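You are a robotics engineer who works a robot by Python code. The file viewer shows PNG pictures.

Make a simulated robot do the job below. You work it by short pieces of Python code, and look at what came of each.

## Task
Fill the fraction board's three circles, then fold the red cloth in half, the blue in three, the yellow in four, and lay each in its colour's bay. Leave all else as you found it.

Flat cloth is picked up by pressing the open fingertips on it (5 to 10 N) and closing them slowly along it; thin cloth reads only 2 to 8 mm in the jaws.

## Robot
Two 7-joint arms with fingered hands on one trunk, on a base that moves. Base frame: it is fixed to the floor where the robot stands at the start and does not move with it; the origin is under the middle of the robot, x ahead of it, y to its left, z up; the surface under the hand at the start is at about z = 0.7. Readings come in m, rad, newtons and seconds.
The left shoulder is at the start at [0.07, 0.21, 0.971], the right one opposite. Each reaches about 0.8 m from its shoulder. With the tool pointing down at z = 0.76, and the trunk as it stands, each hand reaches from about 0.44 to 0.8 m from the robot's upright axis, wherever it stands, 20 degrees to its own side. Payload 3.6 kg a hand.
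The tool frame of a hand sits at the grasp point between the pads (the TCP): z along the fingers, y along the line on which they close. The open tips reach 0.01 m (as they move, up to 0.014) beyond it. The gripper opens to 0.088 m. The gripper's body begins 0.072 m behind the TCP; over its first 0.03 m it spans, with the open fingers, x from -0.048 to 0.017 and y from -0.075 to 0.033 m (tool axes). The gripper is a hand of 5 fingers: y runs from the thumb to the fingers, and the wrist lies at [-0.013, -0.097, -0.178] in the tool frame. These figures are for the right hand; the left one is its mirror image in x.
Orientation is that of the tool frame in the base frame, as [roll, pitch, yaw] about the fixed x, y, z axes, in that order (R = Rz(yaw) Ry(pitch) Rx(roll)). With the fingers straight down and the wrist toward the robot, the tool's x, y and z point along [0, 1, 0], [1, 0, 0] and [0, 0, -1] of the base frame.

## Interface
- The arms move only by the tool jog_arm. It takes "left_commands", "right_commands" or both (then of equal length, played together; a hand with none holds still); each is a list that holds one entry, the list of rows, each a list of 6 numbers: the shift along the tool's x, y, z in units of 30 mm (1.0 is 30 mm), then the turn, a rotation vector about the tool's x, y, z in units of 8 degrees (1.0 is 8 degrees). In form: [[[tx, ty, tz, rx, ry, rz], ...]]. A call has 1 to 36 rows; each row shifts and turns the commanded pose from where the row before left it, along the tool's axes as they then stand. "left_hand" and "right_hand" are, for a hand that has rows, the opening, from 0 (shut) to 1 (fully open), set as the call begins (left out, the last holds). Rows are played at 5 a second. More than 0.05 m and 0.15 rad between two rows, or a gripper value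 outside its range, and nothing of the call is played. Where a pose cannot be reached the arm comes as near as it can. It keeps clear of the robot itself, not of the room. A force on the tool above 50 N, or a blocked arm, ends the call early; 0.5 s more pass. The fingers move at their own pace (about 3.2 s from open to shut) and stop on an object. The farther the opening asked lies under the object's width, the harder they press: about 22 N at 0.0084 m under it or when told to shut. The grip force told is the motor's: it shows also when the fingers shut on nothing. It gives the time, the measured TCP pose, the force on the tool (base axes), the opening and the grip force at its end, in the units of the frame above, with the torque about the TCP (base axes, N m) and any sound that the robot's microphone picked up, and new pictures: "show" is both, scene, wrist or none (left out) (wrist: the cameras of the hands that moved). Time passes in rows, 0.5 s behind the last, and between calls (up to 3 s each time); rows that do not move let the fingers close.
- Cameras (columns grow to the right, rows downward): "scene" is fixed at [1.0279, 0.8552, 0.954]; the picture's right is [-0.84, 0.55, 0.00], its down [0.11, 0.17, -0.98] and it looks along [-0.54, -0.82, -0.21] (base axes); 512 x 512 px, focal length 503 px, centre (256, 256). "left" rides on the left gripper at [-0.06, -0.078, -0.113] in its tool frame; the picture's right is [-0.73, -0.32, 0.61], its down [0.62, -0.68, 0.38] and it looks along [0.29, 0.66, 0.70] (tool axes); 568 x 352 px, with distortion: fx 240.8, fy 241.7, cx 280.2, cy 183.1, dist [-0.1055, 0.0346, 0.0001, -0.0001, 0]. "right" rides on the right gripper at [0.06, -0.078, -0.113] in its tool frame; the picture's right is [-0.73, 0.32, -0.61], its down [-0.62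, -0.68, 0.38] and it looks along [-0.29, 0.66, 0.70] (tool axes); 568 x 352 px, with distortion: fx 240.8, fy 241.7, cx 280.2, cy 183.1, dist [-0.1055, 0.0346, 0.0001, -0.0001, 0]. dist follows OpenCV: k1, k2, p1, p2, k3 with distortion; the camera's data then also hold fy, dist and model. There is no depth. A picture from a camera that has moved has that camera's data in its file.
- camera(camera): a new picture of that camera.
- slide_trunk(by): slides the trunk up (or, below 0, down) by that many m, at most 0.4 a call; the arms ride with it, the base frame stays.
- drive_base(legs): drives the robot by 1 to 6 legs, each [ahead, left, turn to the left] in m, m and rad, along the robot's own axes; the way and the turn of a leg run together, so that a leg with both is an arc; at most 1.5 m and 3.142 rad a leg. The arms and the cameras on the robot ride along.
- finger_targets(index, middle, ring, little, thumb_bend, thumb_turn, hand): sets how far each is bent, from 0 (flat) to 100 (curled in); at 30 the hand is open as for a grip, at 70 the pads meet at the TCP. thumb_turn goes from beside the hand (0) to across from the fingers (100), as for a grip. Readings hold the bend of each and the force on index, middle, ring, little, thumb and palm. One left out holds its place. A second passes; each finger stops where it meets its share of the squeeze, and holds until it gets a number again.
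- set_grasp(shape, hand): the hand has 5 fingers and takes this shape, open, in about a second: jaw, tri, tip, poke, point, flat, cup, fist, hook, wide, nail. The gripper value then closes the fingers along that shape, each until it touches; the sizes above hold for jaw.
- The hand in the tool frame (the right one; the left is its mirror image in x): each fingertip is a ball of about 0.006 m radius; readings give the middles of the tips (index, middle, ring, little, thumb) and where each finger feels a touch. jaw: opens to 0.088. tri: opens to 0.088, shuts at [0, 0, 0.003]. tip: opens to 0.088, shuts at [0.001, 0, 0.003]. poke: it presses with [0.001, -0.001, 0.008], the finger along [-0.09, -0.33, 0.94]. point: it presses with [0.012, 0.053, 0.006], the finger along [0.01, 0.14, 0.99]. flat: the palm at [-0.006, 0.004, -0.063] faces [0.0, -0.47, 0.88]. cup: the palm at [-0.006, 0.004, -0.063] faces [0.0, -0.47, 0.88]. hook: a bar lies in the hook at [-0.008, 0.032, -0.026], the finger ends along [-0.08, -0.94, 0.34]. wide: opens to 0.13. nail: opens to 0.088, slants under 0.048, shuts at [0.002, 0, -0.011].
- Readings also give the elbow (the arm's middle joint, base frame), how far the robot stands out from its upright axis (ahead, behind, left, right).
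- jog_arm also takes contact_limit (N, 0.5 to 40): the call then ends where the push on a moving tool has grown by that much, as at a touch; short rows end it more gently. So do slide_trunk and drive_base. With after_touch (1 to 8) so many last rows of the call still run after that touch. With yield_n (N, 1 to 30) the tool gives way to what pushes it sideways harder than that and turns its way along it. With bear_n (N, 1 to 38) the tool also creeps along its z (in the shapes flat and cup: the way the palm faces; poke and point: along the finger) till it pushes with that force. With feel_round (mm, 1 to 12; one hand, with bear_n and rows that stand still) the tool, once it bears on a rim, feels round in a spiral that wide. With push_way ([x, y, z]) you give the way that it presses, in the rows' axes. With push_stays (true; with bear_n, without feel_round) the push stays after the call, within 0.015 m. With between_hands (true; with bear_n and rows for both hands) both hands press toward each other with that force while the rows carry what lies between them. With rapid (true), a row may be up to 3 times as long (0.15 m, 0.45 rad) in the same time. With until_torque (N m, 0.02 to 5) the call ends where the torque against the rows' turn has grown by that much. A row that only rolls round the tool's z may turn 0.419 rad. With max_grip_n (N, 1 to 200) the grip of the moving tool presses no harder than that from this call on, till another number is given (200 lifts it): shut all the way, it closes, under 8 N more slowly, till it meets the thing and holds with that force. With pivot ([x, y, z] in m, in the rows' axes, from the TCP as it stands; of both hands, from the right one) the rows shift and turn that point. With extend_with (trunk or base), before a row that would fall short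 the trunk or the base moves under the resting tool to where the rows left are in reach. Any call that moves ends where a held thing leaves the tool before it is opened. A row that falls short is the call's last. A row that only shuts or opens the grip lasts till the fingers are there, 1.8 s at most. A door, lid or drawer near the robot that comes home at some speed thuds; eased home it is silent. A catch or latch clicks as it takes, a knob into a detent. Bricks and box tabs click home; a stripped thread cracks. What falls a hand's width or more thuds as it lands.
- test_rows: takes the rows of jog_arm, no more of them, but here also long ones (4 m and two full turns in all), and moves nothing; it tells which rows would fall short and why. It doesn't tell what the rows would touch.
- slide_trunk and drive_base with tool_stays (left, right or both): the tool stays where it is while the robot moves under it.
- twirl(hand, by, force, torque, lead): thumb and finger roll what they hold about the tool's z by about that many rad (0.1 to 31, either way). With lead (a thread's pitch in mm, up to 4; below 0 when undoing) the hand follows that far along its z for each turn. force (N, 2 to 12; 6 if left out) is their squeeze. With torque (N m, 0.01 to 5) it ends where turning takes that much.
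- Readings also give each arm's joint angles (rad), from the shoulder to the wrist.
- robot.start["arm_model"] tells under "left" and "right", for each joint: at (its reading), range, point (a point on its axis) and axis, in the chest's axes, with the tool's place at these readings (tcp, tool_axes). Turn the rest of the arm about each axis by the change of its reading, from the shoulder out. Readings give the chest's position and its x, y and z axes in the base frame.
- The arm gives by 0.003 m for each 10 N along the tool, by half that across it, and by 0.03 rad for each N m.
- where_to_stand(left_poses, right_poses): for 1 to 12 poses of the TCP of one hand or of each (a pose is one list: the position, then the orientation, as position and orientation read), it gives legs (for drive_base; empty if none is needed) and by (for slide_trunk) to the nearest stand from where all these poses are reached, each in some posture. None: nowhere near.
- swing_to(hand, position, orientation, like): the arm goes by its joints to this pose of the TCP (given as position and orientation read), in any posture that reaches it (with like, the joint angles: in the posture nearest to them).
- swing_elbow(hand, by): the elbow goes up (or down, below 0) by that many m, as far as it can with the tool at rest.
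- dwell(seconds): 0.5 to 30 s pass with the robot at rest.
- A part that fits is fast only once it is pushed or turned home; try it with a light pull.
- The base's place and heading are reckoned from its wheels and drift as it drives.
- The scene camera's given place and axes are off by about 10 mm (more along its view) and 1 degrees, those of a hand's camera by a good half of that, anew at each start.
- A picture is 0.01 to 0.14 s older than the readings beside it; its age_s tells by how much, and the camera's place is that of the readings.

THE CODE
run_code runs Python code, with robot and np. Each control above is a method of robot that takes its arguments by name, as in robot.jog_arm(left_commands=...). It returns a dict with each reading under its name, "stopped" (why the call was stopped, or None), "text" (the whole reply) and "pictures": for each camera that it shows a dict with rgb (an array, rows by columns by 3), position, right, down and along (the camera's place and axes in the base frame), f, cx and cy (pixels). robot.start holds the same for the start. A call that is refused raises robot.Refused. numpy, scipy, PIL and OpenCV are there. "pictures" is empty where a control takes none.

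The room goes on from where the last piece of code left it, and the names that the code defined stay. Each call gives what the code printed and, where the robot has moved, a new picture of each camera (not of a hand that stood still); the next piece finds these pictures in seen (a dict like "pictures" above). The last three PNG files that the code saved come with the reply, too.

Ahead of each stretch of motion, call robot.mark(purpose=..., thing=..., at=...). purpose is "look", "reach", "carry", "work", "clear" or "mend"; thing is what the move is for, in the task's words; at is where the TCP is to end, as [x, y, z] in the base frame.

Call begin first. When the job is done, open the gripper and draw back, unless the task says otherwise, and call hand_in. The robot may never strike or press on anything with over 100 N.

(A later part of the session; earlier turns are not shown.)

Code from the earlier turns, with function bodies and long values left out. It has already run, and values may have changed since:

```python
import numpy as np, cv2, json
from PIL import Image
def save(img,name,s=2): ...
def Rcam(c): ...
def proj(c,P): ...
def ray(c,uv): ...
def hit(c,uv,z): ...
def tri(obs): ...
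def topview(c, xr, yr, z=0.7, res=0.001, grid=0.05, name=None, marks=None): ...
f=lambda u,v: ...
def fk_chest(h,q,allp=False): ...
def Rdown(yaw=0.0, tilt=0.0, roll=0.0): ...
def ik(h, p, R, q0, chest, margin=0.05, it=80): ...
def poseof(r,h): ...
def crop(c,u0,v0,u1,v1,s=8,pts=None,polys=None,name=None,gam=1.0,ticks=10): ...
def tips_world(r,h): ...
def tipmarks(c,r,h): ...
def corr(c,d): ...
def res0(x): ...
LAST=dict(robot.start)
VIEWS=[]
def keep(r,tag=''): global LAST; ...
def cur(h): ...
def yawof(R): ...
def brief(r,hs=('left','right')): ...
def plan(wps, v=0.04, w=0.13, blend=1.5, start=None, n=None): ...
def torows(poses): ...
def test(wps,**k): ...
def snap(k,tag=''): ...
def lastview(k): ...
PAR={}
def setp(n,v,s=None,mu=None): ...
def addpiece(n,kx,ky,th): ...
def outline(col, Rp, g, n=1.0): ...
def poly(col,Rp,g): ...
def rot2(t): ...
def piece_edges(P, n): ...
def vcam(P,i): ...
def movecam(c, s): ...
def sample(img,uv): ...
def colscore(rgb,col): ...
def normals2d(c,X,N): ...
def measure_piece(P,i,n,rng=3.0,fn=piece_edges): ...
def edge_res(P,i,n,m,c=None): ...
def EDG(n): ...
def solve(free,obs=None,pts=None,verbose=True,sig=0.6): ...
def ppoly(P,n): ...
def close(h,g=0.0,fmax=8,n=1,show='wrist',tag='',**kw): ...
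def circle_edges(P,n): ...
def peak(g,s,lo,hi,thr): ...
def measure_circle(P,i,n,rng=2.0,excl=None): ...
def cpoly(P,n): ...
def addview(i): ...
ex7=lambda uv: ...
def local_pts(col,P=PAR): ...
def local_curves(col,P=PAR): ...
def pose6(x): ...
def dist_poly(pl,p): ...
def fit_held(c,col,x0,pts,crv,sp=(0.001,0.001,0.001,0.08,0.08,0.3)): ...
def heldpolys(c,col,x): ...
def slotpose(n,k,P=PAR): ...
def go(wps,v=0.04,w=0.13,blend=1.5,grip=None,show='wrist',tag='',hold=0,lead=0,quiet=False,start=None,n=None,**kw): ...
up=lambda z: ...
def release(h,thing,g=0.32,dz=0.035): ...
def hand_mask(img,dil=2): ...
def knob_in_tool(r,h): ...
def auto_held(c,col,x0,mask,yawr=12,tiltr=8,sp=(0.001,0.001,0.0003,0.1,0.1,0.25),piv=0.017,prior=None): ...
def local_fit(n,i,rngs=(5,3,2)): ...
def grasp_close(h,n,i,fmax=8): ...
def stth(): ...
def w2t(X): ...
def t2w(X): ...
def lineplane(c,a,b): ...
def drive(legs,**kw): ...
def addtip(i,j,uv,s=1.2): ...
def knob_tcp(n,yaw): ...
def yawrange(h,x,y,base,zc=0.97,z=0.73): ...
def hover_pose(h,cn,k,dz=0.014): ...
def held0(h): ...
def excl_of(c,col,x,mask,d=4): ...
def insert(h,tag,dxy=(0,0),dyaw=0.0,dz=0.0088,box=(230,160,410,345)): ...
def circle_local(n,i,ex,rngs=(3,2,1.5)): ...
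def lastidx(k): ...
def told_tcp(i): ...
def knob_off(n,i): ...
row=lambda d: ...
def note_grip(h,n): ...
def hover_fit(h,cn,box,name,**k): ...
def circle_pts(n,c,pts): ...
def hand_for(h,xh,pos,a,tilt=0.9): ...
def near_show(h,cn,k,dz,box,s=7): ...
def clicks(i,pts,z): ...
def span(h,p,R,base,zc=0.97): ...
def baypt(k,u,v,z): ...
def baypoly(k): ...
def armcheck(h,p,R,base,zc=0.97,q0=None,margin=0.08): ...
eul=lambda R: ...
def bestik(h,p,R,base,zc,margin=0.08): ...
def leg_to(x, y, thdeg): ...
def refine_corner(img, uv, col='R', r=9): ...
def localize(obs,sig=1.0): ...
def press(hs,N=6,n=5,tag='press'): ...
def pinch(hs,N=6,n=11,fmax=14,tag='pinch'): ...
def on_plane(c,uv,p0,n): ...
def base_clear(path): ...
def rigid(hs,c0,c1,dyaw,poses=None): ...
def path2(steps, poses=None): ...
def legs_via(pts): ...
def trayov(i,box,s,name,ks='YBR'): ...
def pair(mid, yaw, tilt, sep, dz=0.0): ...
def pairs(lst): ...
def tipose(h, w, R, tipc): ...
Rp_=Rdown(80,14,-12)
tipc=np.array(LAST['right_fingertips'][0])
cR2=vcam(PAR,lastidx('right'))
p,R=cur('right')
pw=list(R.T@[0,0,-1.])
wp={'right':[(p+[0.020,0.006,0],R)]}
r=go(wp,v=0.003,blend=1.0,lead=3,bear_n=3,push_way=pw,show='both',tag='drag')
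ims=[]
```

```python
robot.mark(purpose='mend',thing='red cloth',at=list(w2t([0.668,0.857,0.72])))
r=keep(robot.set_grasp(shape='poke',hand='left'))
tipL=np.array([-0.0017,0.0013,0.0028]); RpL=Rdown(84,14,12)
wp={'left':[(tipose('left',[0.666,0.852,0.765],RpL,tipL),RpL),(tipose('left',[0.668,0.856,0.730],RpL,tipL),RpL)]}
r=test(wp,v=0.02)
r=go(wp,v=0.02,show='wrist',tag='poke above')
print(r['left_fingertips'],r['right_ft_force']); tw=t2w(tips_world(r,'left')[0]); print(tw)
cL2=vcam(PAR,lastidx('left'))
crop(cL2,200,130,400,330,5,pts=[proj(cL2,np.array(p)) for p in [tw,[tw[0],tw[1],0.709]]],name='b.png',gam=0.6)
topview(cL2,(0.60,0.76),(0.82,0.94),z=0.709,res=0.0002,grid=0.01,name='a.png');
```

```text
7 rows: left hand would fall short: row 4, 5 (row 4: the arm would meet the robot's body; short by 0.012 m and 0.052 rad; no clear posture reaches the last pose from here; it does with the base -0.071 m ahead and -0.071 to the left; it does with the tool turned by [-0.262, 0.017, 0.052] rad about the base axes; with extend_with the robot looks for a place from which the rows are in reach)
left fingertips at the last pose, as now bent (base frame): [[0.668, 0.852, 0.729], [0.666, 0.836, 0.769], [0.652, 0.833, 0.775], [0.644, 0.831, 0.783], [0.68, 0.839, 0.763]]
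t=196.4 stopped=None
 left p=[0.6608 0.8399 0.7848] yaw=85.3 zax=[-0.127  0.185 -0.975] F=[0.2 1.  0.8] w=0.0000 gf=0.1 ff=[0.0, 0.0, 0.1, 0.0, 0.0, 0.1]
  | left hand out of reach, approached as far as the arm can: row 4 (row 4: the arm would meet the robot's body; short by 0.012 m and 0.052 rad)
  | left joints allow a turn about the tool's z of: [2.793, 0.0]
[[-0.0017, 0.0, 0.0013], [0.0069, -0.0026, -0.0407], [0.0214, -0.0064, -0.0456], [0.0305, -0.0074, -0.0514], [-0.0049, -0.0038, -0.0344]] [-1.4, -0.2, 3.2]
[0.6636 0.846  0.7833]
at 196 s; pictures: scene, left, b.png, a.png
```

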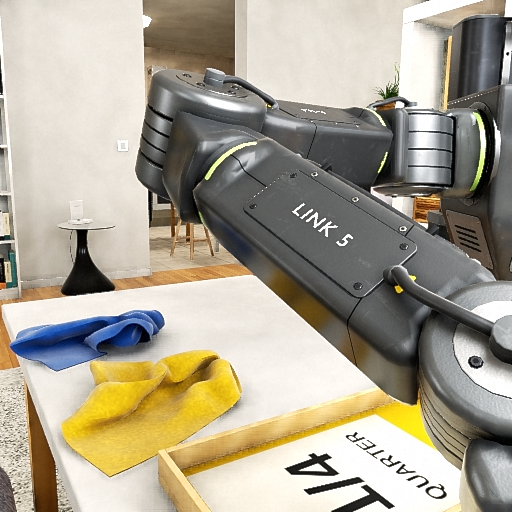

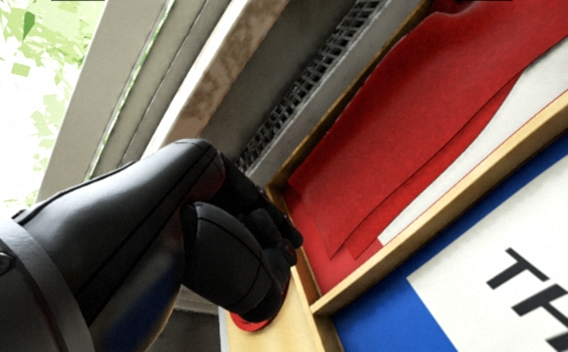

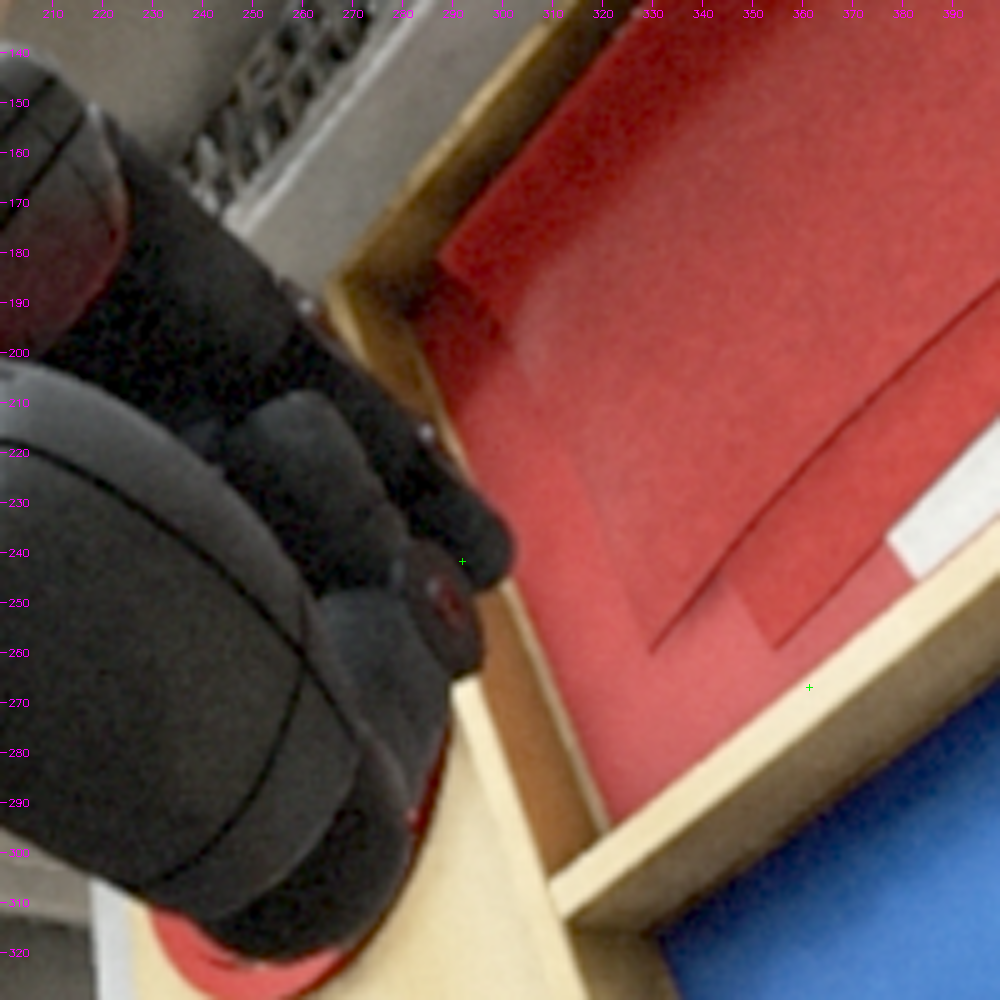

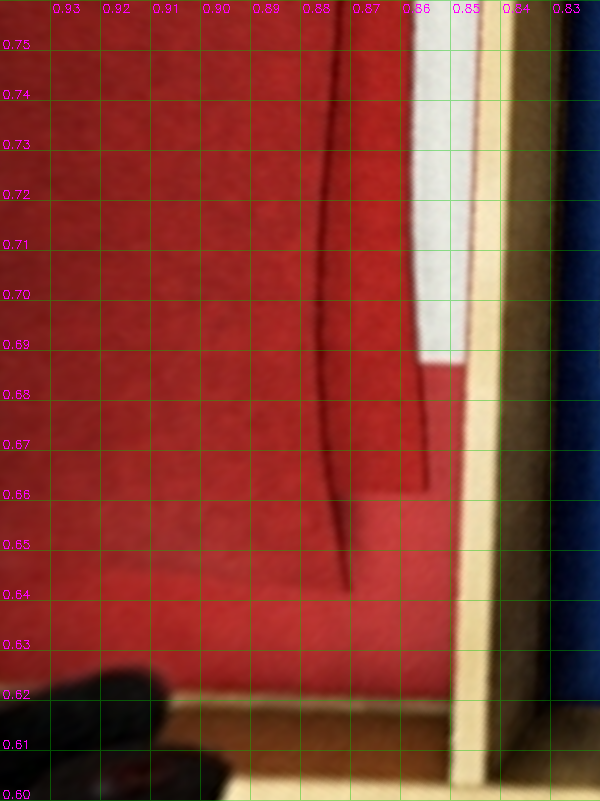

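```python
def ok(wps,quiet=False,**k):
    pl=plan(wps,**k); rows={h:torows(pl[h]) for h in pl}; N=len(rows[list(rows)[0]])
    if N>36:
        k2=dict(k); k2['n']=36; pl=plan(wps,**k2); rows={h:torows(pl[h]) for h in pl}
    r=robot.test_rows(**{h+'_commands':[rows[h]] for h in rows}); g=r['text'].startswith('every row is in reach')
    if not g and not quiet: print('NOT OK',N,r['text'][:420])
    return g
for yaw,tilt,roll in [(72,10,8),(72,5,5),(65,10,8),(78,5,5),(80,0,5)]:
    Rq=Rdown(yaw,tilt,roll)
    wp={'left':[(tipose('left',[0.666,0.857,0.730],Rq,tipL),Rq),(tipose('left',[0.666,0.857,0.712],Rq,tipL),Rq),(tipose('left',[0.648,0.86,0.712],Rq,tipL),Rq)]}
    print(yaw,tilt,roll,ok(wp,v=0.02))
```

```text
72 10 8 True
72 5 5 True
65 10 8 True
78 5 5 True
80 0 5 True
at 196 s; pictures: scene
```

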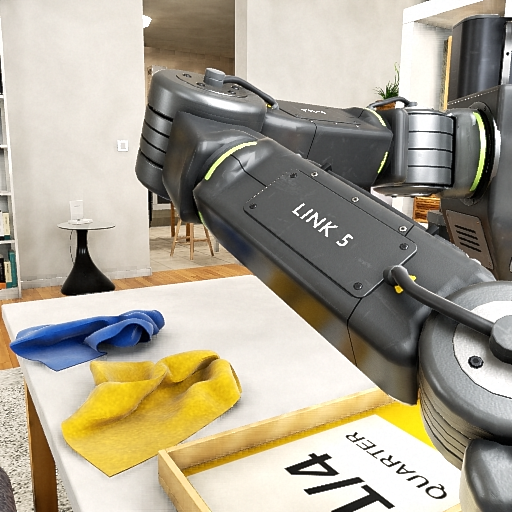

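```python
tipL=np.array(LAST['left_fingertips'][0]); RpL=Rdown(72,10,8)
wp={'left':[(tipose('left',[0.665,0.8575,0.726],RpL,tipL),RpL)]}
if ok(wp,v=0.02):
    r=go(wp,v=0.02,show=None); print(t2w(tips_world(r,'left')[0]))
    wp={'left':[(tipose('left',[0.665,0.8575,0.718],RpL,tipL),RpL),(tipose('left',[0.665,0.8575,0.709],RpL,tipL),RpL)]}
    r=go(wp,v=[0.004,0.0015],blend=1.0,contact_limit=3,show='wrist',tag='poke down')
    print(t2w(tips_world(r,'left')[0]),r['left_fingertips'][0],r['right_ft_force'])
    snap('left'); crop(vcam(PAR,lastidx('left')),220,130,420,330,5,name='b.png',gam=0.6)
```

```text
t=198.0 stopped=None
 left p=[0.6625 0.8517 0.7275] yaw=73.4 zax=[-0.084  0.209 -0.974] F=[0.1 0.8 0.5] w=0.0000 gf=0.0 ff=[0.0, 0.0, 0.0, 0.0, 0.0, 0.0]
  | left joints allow a turn about the tool's z of: [1.396, -0.175]
[0.6656 0.8583 0.7251]
t=200.0 stopped=stopped in row 8 (left hand): the force on the tool changed by as much as was asked; the commanded pose now lies on the row's line, as far along as the tool got
 left p=[0.6621 0.852  0.7176] yaw=73.4 zax=[-0.078  0.205 -0.976] F=[0.6 0.8 0.9] w=0.0000 gf=0.0 ff=[0.1, 0.0, 0.0, 0.1, 0.0, 0.1]
  | left joints allow a turn about the tool's z of: [1.396, -0.175]
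  | stopped in row 8 (left hand): the force on the tool changed by as much as was asked; the commanded pose now lies on the row's line, as far along as the tool got
[0.6649 0.8586 0.7155] [-0.0016, 0.0007, 0.0021] [-1.1, 0.0, 0.1]
at 200 s; pictures: scene, left, b.png
```

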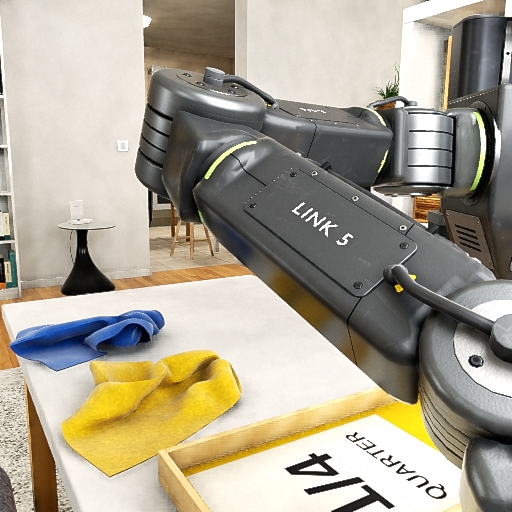

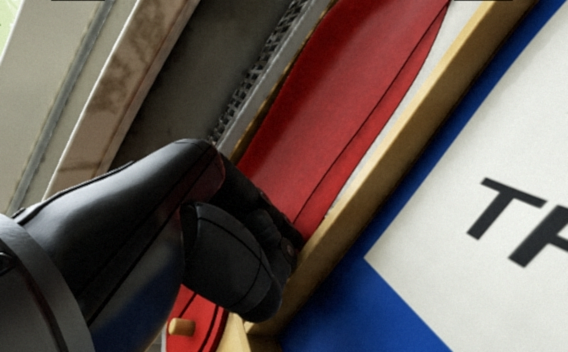

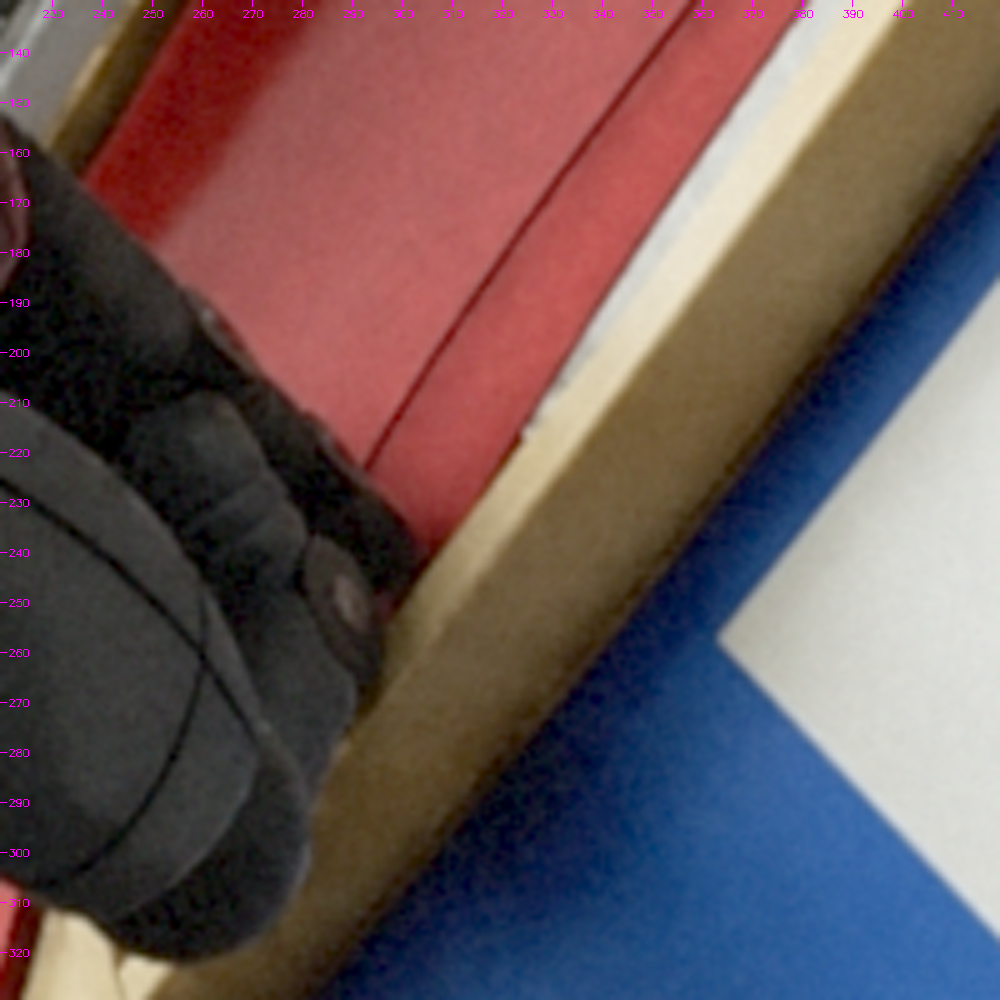

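```python
p,R=cur('left'); pr,Rr=cur('right')
wp={'left':[(p+[-0.020,0.003,0],R)],'right':[(pr,Rr)]}
robot.mark(purpose='mend',thing='red cloth',at=list(wp['left'][0][0]))
if ok(wp,v=0.003,blend=1.0):
    r=go(wp,v=0.003,blend=1.0,lead=4,bear_n=3,push_way=[0,-0.2,0.98],show='both',tag='drag')
    print(t2w(tips_world(r,'left')[0]),t2w(tips_world(r,'right')[0]))
    ims=[]
    for k in ['left','right']:
        c=vcam(PAR,lastidx(k))
        ims.append(topview(c,(0.58,0.95),(0.78,1.04),z=0.711,res=0.0005,marks=[baypoly('R'),baypoly('B')]))
    Image.fromarray((255*(np.hstack(ims)/255)**0.7).astype(np.uint8)).save('a.png')
```

```text
t=203.1 stopped=None
 left p=[0.6429 0.8544 0.717 ] yaw=73.4 zax=[-0.076  0.205 -0.976] F=[ 1.  -0.2  1.2] w=0.0000 gf=0.0 ff=[0.0, 0.0, 0.0, 0.0, 0.0, 0.0]
 right p=[0.8836 0.8565 0.7166] yaw=76.8 zax=[ 0.25   0.199 -0.948] F=[-0.4  0.   4. ] w=0.0000 gf=0.1 ff=[0.3, 0.0, 0.1, 0.0, 0.0, 0.0]
  | left joints allow a turn about the tool's z of: [1.396, -0.349]
  | right joints allow a turn about the tool's z of: [2.443, -0.175]
[0.6452 0.8597 0.7152] [0.8838 0.8655 0.7159]
at 203 s; pictures: scene, left, a.png
```

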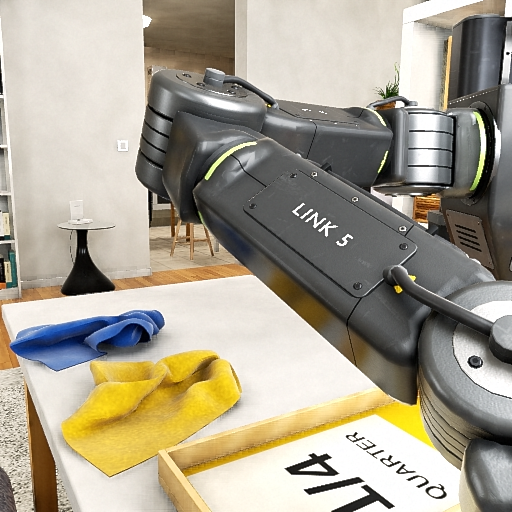

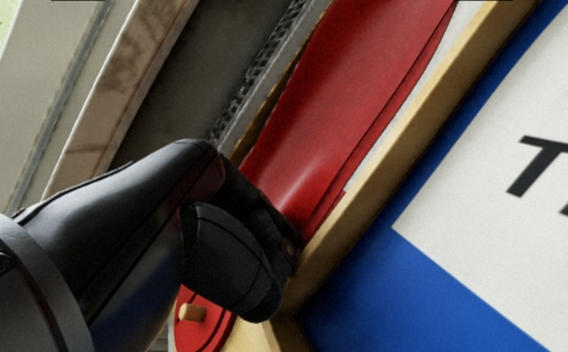

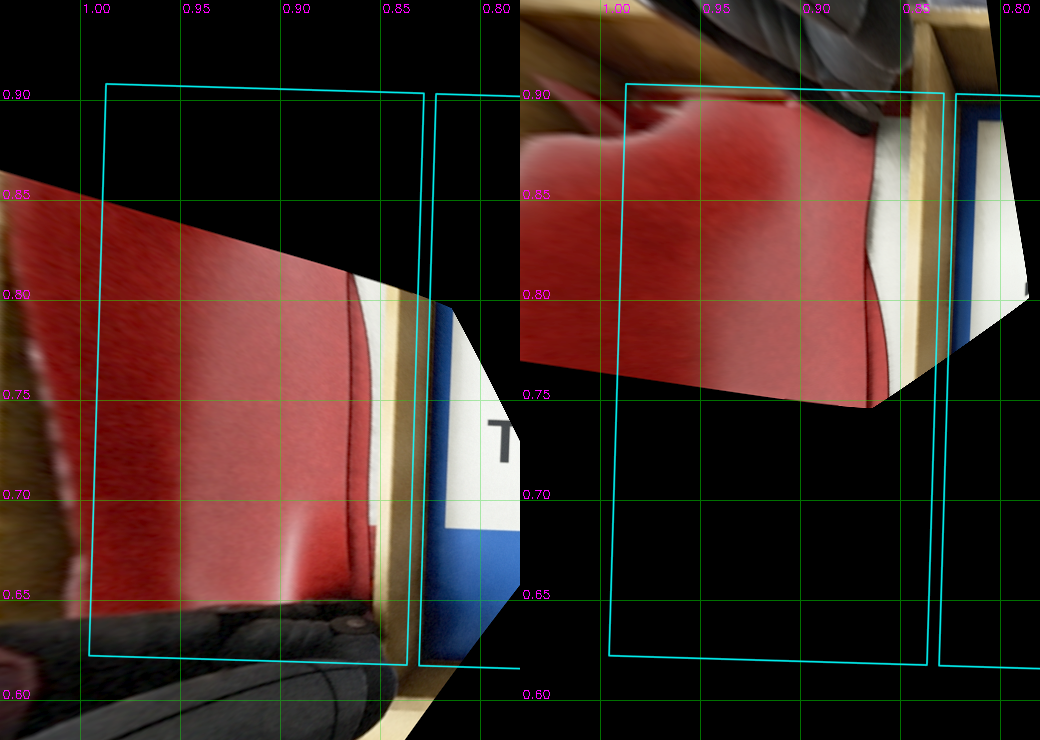

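```python
p,R=cur('left'); pr,Rr=cur('right')
q=pair([0.756,0.82,0.83],80,0,0.2)
wp={'left':[(p+[0,-0.003,0.025],R),q['left']],'right':[(pr+[-0.002,-0.003,0.025],Rr),q['right']]}
robot.mark(purpose='clear',thing='red cloth',at=list(q['right'][0]))
if ok(wp,v=[0.008,0.025]):
    r=go(wp,v=[0.008,0.025],show='both',tag='red look')
    ims=[]
    for k in ['left','right']:
        c=vcam(PAR,lastidx(k))
        ims.append(topview(c,(0.58,0.95),(0.78,1.04),z=0.711,res=0.0005,marks=[baypoly('R'),baypoly('B')]))
    Image.fromarray((255*(np.hstack(ims)/255)**0.7).astype(np.uint8)).save('a.png')
    crop(vcam(PAR,lastidx('left')),260,0,568,310,3,name='b.png',gam=0.6,ticks=20)
    crop(vcam(PAR,lastidx('right')),0,0,320,290,3,name='c.png',gam=0.6,ticks=20)
```

```text
t=205.9 stopped=None
 left p=[0.6563 0.8315 0.8296] yaw=79.9 zax=[-0.002  0.002 -1.   ] F=[ 0.   0.6 -0.3] w=0.0000 gf=0.1 ff=[0.0, 0.0, 0.0, 0.0, 0.0, 0.0]
 right p=[0.8533 0.7965 0.8286] yaw=79.8 zax=[ 0.001 -0.004 -1.   ] F=[-0.1  0.5 -0.8] w=0.0000 gf=0.1 ff=[0.0, 0.0, 0.0, 0.0, 0.0, 0.0]
  | left joints allow a turn about the tool's z of: [2.793, -0.349]
  | right joints allow a turn about the tool's z of: [1.745, -1.222]
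at 206 s; pictures: scene, right, left, a.png, b.png, c.png
```

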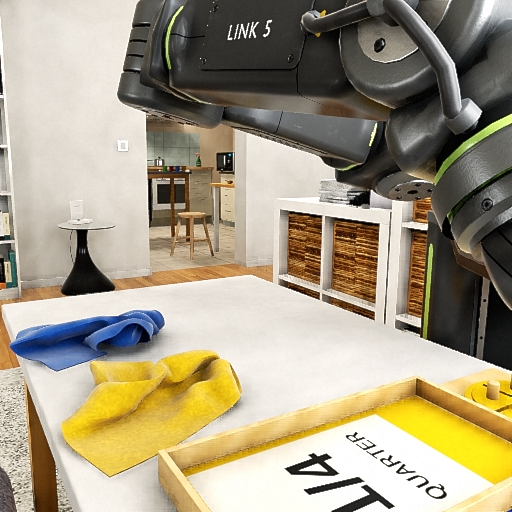

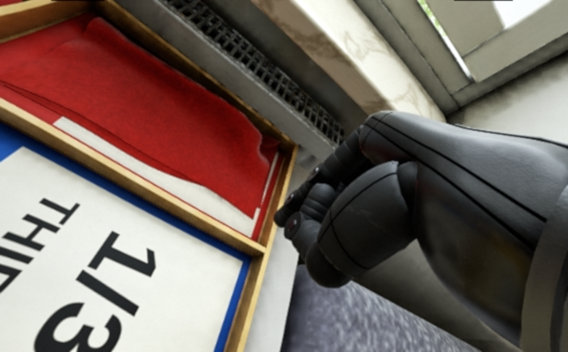

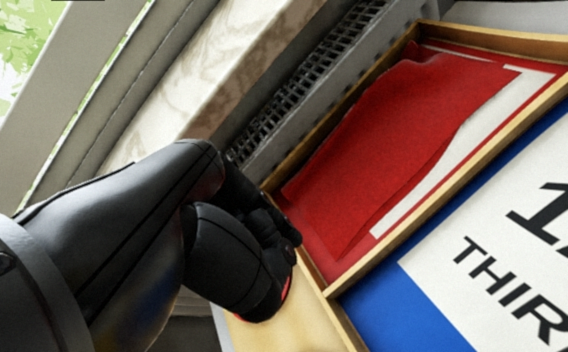

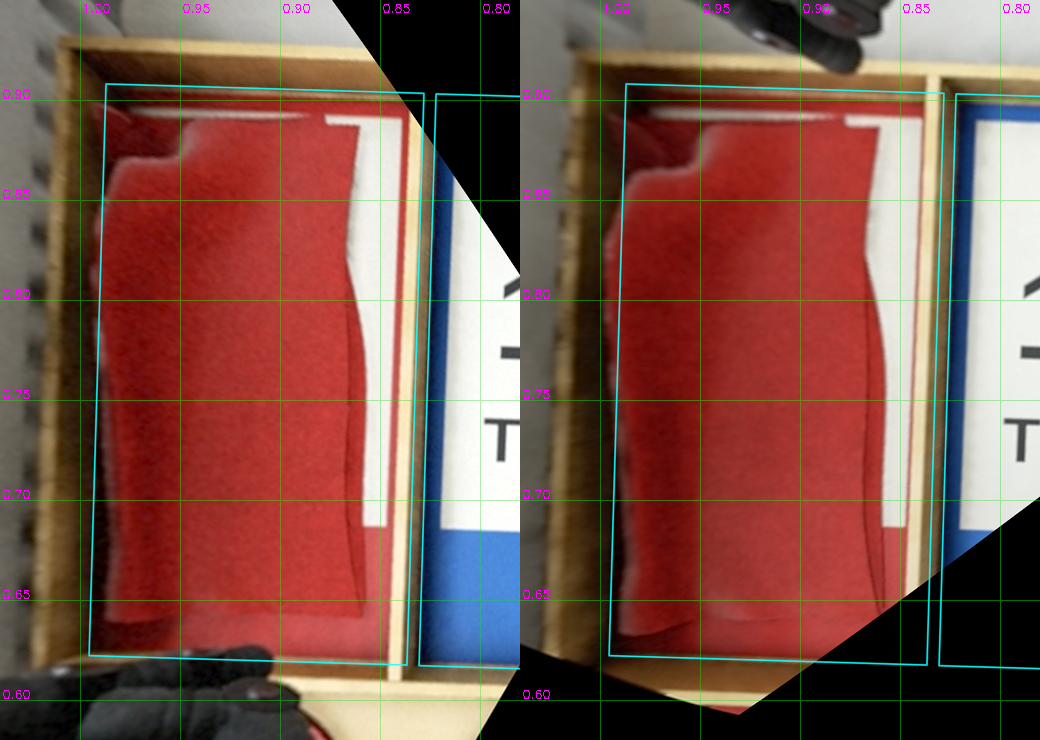

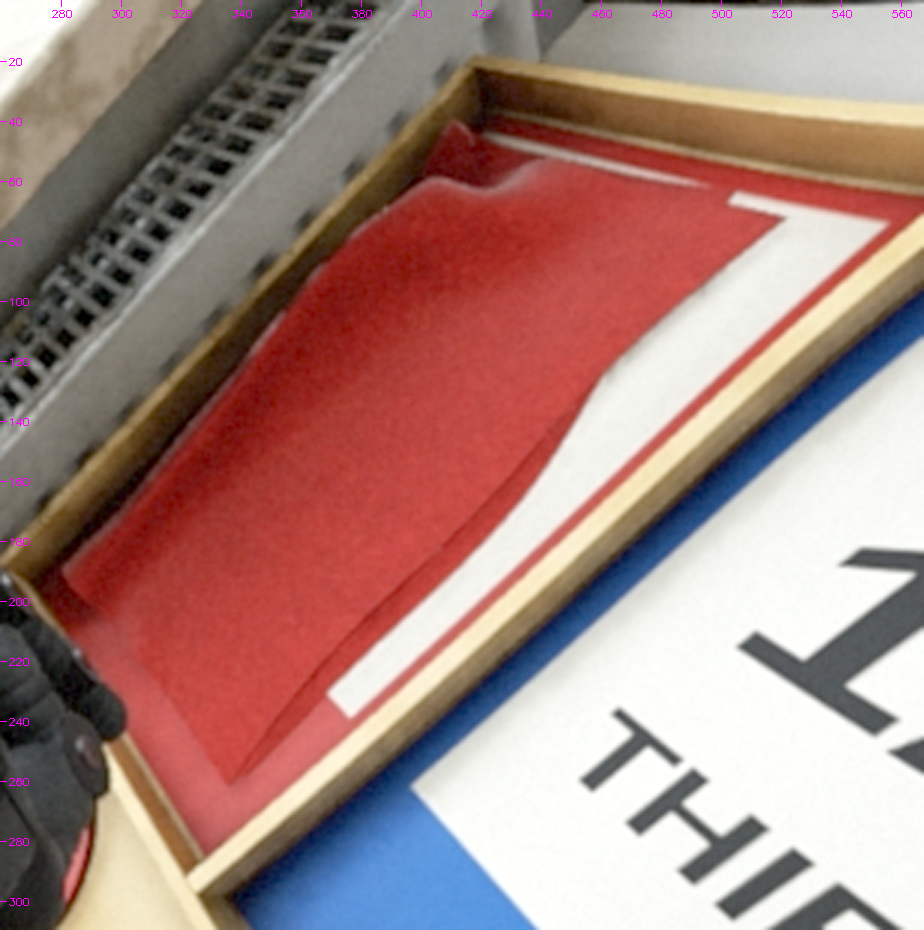

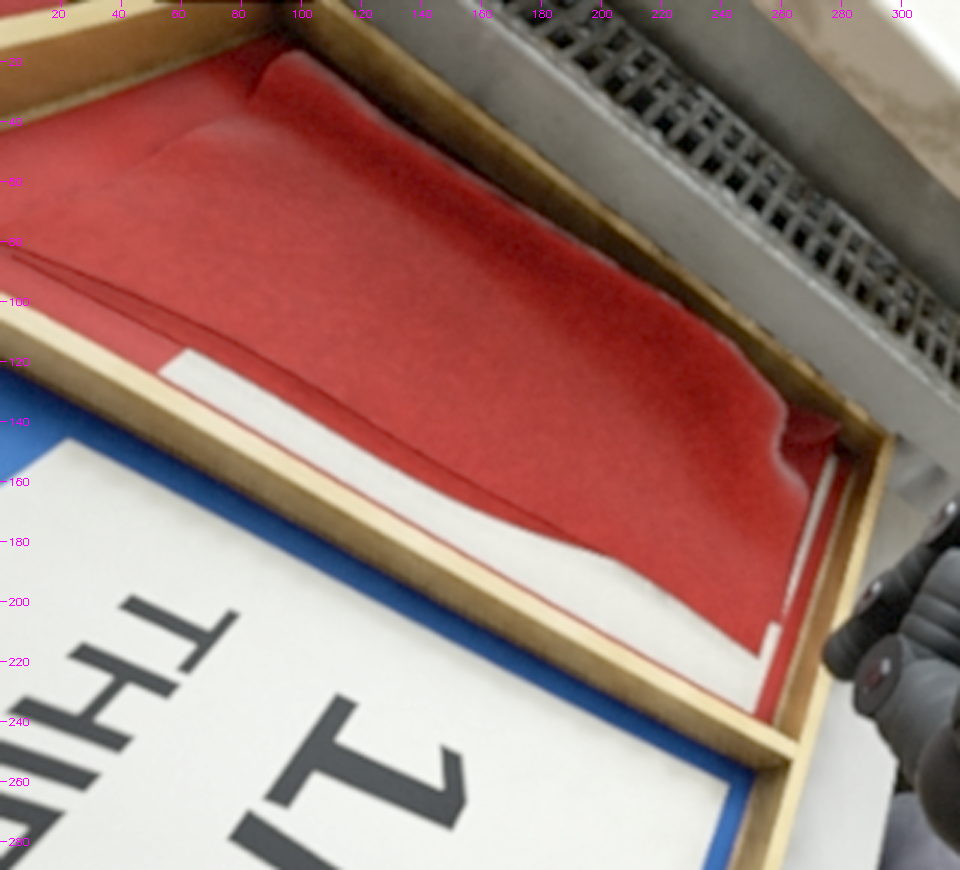

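```python
cL,cR=vcam(PAR,lastidx('left')),vcam(PAR,lastidx('right'))
P={'topR':((521,71.5),(253,218.5)),'bulge':((445,52.5),(269,166)),'valley':((422,62),(259,148)),'peak':((404,58),(261,135)),'far':((412,40),(279,142)),'foldL':((281,190),(97,17)),'botR':((505,63.5),(260,207))}
for n,(a,b) in P.items(): print(n,*tri([(cL,a),(cR,b)]))
# which earlier views see the blue / yellow cloth well?
for X,n in (([0.85,0.14,0.72],'blue'),([0.85,0.37,0.72],'yellow')):
    out=[]
    for i,v in enumerate(VIEWS):
        if v['cam']=='scene': continue
        c=vcam(PAR,i); d=np.array(X)-c['position']; 
        if d@np.array(c['along'])<0.5*np.linalg.norm(d): continue
        uv=proj(c,np.array(X))
        if 40<uv[0]<528 and 30<uv[1]<322: out.append((round(np.linalg.norm(d),2),i,v['cam'],v['tag'],np.round(uv).tolist(),np.round(c['position'],2).tolist()))
    print(n); [print('  ',o) for o in sorted(out)[:14]]
```

```text
topR [0.8869 0.8606 0.7122] [array([-0., -0.]), array([-0.,  0.])]
bulge [0.8819 0.9302 0.7231] [array([-0.2, -0.5]), array([-0.3,  0.3])]
valley [0.8582 0.9379 0.7316] [array([-0.3, -0.5]), array([-0.4,  0.3])]
peak [0.8546 0.9579 0.734 ] [array([0.2, 0.4]), array([ 0.3, -0.2])]
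far [0.884  0.9737 0.7281] [array([0.1, 0.2]), array([ 0.2, -0.1])]
foldL [0.6459 0.9662 0.7299] [array([0.1, 0.2]), array([ 0.3, -0.2])]
botR [0.8894 0.8758 0.7156] [array([-0.3, -0.5]), array([-0.4,  0.3])]
blue
   (np.float64(0.2), 26, 'right', 'overB3', [63.0, 105.0], [0.76, 0.05, 0.88])
   (np.float64(0.25), 31, 'left', 'atR2', [169.0, 266.0], [0.66, 0.03, 0.84])
   (np.float64(0.25), 32, 'left', 'gripR2', [169.0, 264.0], [0.66, 0.03, 0.84])
   (np.float64(0.31), 19, 'left', 'atY3', [191.0, 139.0], [0.56, 0.18, 0.84])
   (np.float64(0.31), 20, 'left', 'gripY3', [190.0, 140.0], [0.56, 0.18, 0.84])
   (np.float64(0.31), 34, 'left', 'lifted', [296.0, 129.0], [0.62, 0.09, 0.92])
   (np.float64(0.36), 69, 'left', 'atR1', [215.0, 79.0], [0.56, 0.33, 0.84])
   (np.float64(0.36), 70, 'left', 'gripR1', [215.0, 79.0], [0.56, 0.33, 0.84])
   (np.float64(0.37), 84, 'left', 'pinch', [203.0, 87.0], [0.5, 0.07, 0.83])
   (np.float64(0.38), 81, 'left', 'overRed', [204.0, 89.0], [0.5, 0.07, 0.83])
   (np.float64(0.4), 61, 'right', 'atB2', [194.0, 34.0], [0.53, 0.04, 0.94])
   (np.float64(0.4), 77, 'right', '', [194.0, 34.0], [0.53, 0.04, 0.94])
   (np.float64(0.43), 1, 'right', 'start', [227.0, 37.0], [0.49, 0.04, 0.93])
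   (np.float64(0.44), 12, 'left', 'atY2', [174.0, 104.0], [0.43, 0.2, 0.84])
yellow
   (np.float64(0.22), 62, 'left', 'atB2', [357.0, 34.0], [0.66, 0.35, 0.84])
   (np.float64(0.22), 63, 'left', 'gripB2', [356.0, 34.0], [0.66, 0.35, 0.84])
   (np.float64(0.31), 69, 'left', 'atR1', [144.0, 246.0], [0.56, 0.33, 0.84])
   (np.float64(0.31), 70, 'left', 'gripR1', [144.0, 246.0], [0.56, 0.33, 0.84])
   (np.float64(0.32), 36, 'right', 'standB', [328.0, 192.0], [0.59, 0.37, 0.91])
   (np.float64(0.33), 78, 'left', '', [348.0, 30.0], [0.57, 0.3, 0.88])
   (np.float64(0.36), 19, 'left', 'atY3', [105.0, 319.0], [0.56, 0.18, 0.84])
   (np.float64(0.36), 20, 'left', 'gripY3', [104.0, 319.0], [0.56, 0.18, 0.84])
   (np.float64(0.4), 48, 'left', 'atY4B1', [209.0, 72.0], [0.49, 0.26, 0.84])
   (np.float64(0.4), 50, 'left', 'atY4B1b', [209.0, 73.0], [0.49, 0.26, 0.84])
   (np.float64(0.4), 52, 'left', 'gripY4B1', [209.0, 73.0], [0.49, 0.26, 0.84])
   (np.float64(0.41), 5, 'left', 'atY1', [240.0, 34.0], [0.46, 0.36, 0.84])
   (np.float64(0.41), 6, 'left', 'gripY1', [239.0, 34.0], [0.46, 0.36, 0.84])
   (np.float64(0.41), 34, 'left', 'lifted', [185.0, 221.0], [0.62, 0.09, 0.92])
at 206 s; pictures: none, as the robot has not moved
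```

```python
def autocrop(i,X,rad,size=520,gam=0.7,pts=None):
    c=vcam(PAR,i); X=np.asarray(X,float); q=proj(c,np.array([X+[a*rad,b*rad,0] for a in(-1,1) for b in(-1,1)]))
    H,W=np.asarray(c['rgb']).shape[:2]
    u0,v0=np.maximum(q.min(0)-5,0).astype(int); u1,v1=np.minimum(q.max(0)+5,[W,H]).astype(int)
    s=max(1,int(size/max(u1-u0,v1-v0)))
    return crop(c,u0,v0,u1,v1,s,gam=gam,ticks=10 if s>=4 else 20,pts=None if pts is None else [proj(c,np.asarray(p,float)) for p in pts])
def sheet(ims,name,W=1500):
    rows=[];curr=[];w=0
    for im in ims:
        if w+im.shape[1]>W and curr: rows.append(curr);curr=[];w=0
        curr.append(im);w+=im.shape[1]
    rows.append(curr); H=sum(max(i.shape[0] for i in r) for r in rows); Wm=max(sum(i.shape[1] for i in r) for r in rows)
    out=np.zeros((H,Wm,3),np.uint8); y=0
    for r in rows:
        x=0
        for im in r: out[y:y+im.shape[0],x:x+im.shape[1]]=im; x+=im.shape[1]
        y+=max(i.shape[0] for i in r)
    Image.fromarray(out).save(name)
Xb=[0.845,0.14,0.715]
sheet([autocrop(i,Xb,0.11,750) for i in (26,31,19,34)],'a.png')
sheet([autocrop(i,Xb,0.11,750) for i in (69,84,61)]+[crop(vcam(PAR,lastidx('scene')),0,295,180,385,4,gam=0.7)],'b.png')
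Image.fromarray(np.hstack([topview(vcam(PAR,i),(0.70,1.0),(0.0,0.28),z=0.712,res=0.0006) for i in (26,34,19)])).save('c.png')
```

```text
at 206 s; pictures: a.png, b.png, c.png
```

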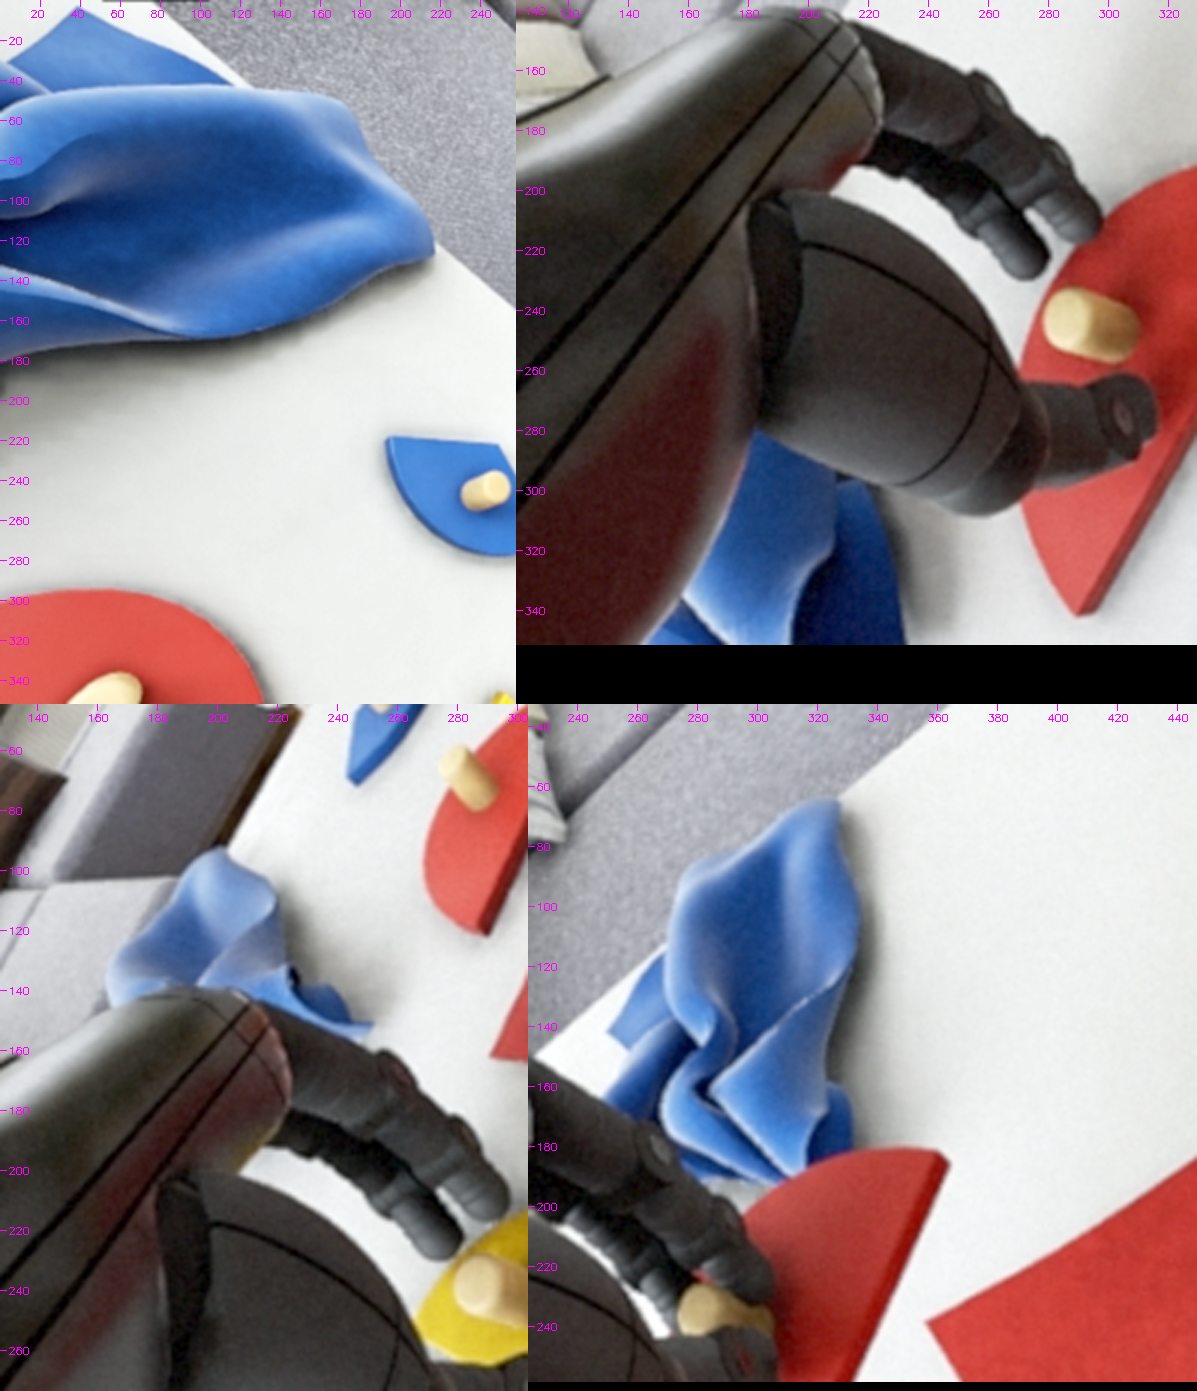

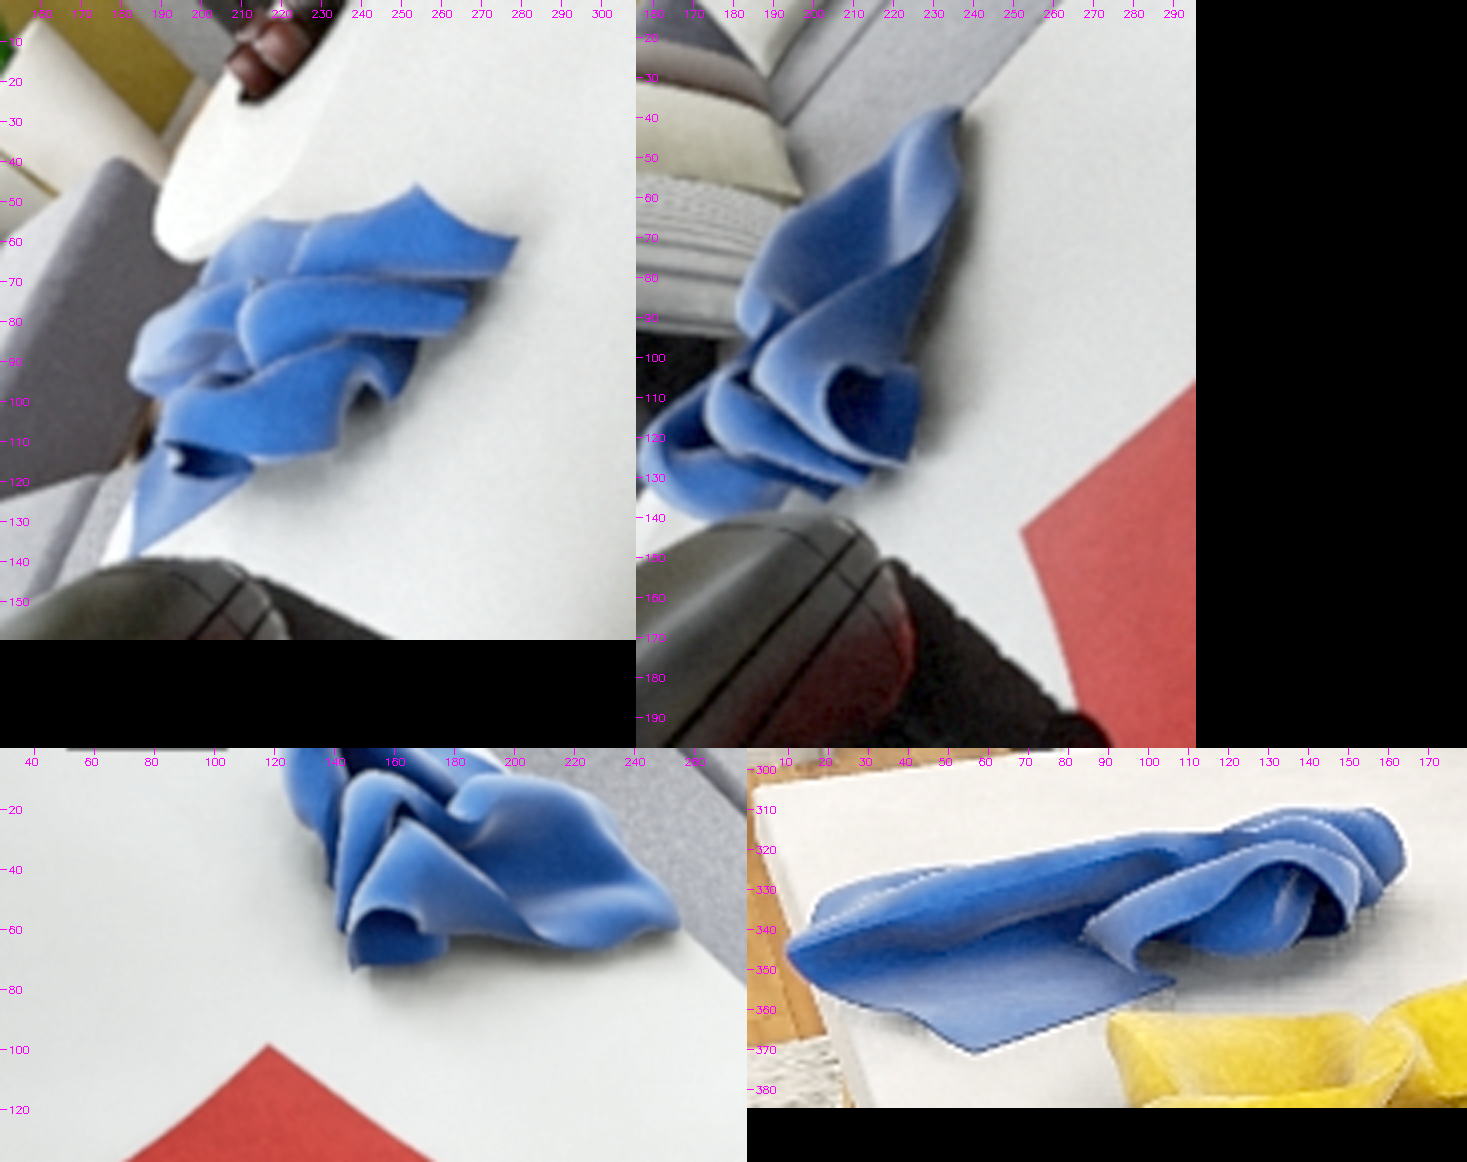

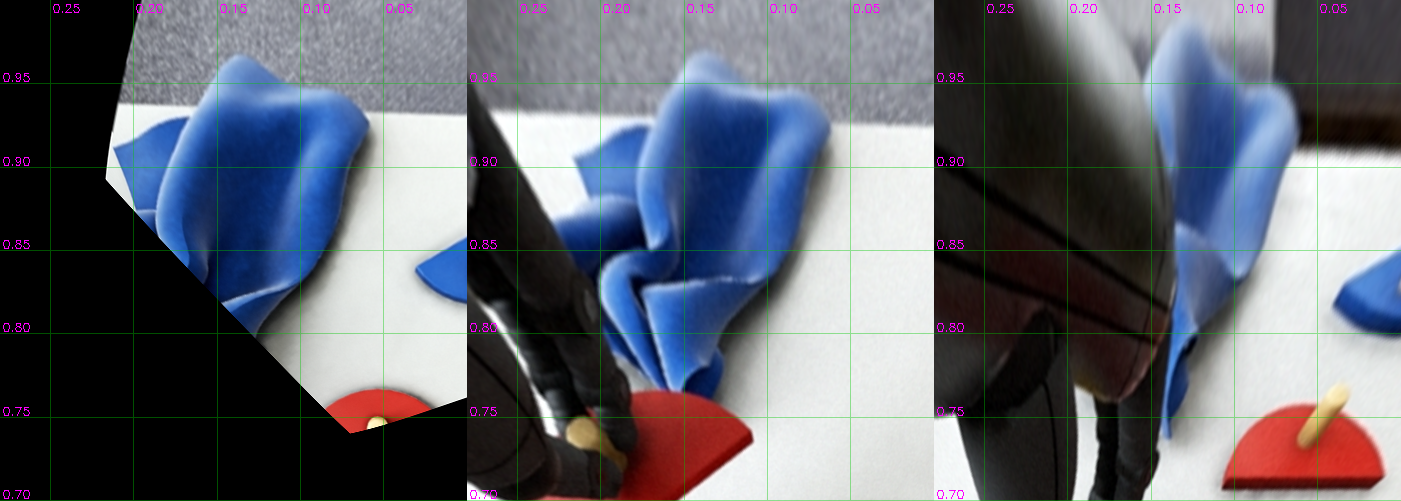

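```python
print(legs_via([(0.24,0.22,0)]))
print(base_clear([(0.321,0.481,56),(0.28,0.35,28),(0.24,0.22,0)]))
```

```text
[[-0.20141397337253605, -0.1996863435345786, -0.9765704290002979]]
(np.float64(0.025), np.float64(0.048))
at 206 s; pictures: none, as the robot has not moved
```

```python
robot.mark(purpose='reach',thing='blue cloth',at=[0.80,0.25,0.83])
print(base_clear([(0.321,0.481,56),(0.24,0.23,0)]))
r=drive(legs_via([(0.24,0.23,0)]))
for h in('left','right'): keep(robot.set_grasp(shape='tri',hand=h))
print(cur('left')[0],cur('right')[0])
wp={'left':[(w2t([0.80,0.27,0.83]),Rdown(-5,0))],'right':[(w2t([0.79,0.01,0.84]),Rdown(10,0))]}
if ok(wp):
    r=go(wp,grip={'left':0.42,'right':0.42},show='both',tag='overBlue')
    sheet([autocrop(lastidx(k),Xb,0.12,900) for k in('left','right')],'a.png',W=1900)
```

```text
(np.float64(0.036), np.float64(0.047))
t=208.9 stopped=None
 left p=[0.7228 0.1479 0.829 ] yaw=24.1 zax=[-0.     0.002 -1.   ] F=[0.5 0.3 0.5] w=0.0000 gf=0.0 ff=[0.1, 0.0, 0.1, 0.1, 0.1, 0.0]
 right p=[ 0.8044 -0.035   0.8283] yaw=24.0 zax=[-0.003 -0.001 -1.   ] F=[-0.1 -0.2 -0.3] w=0.0000 gf=0.0 ff=[0.1, 0.0, 0.1, 0.1, 0.0, 0.0]
[0.2339, 0.2283, 0.005] stands out [0.61, 0.27, 0.27, 0.54]
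[0.7222 0.1473 0.8294] [ 0.8039 -0.0355  0.8286]
t=213.1 stopped=None
 left p=[0.7972 0.2645 0.8296] yaw=-5.0 zax=[-0.002  0.    -1.   ] F=[ 0.2 -0.4 -0.5] w=0.0370 gf=0.0 ff=[0.0, 0.0, 0.1, 0.0, 0.0, 0.0]
 right p=[0.7867 0.0043 0.8397] yaw=10.0 zax=[ 0.001 -0.002 -1.   ] F=[ 0.4  0.4 -0.9] w=0.0370 gf=0.1 ff=[0.0, 0.0, 0.0, 0.1, 0.0, 0.0]
  | left joints allow a turn about the tool's z of: [1.92, -1.396]
  | right joints allow a turn about the tool's z of: [1.571, -1.571]
at 213 s; pictures: scene, right, left, a.png
```

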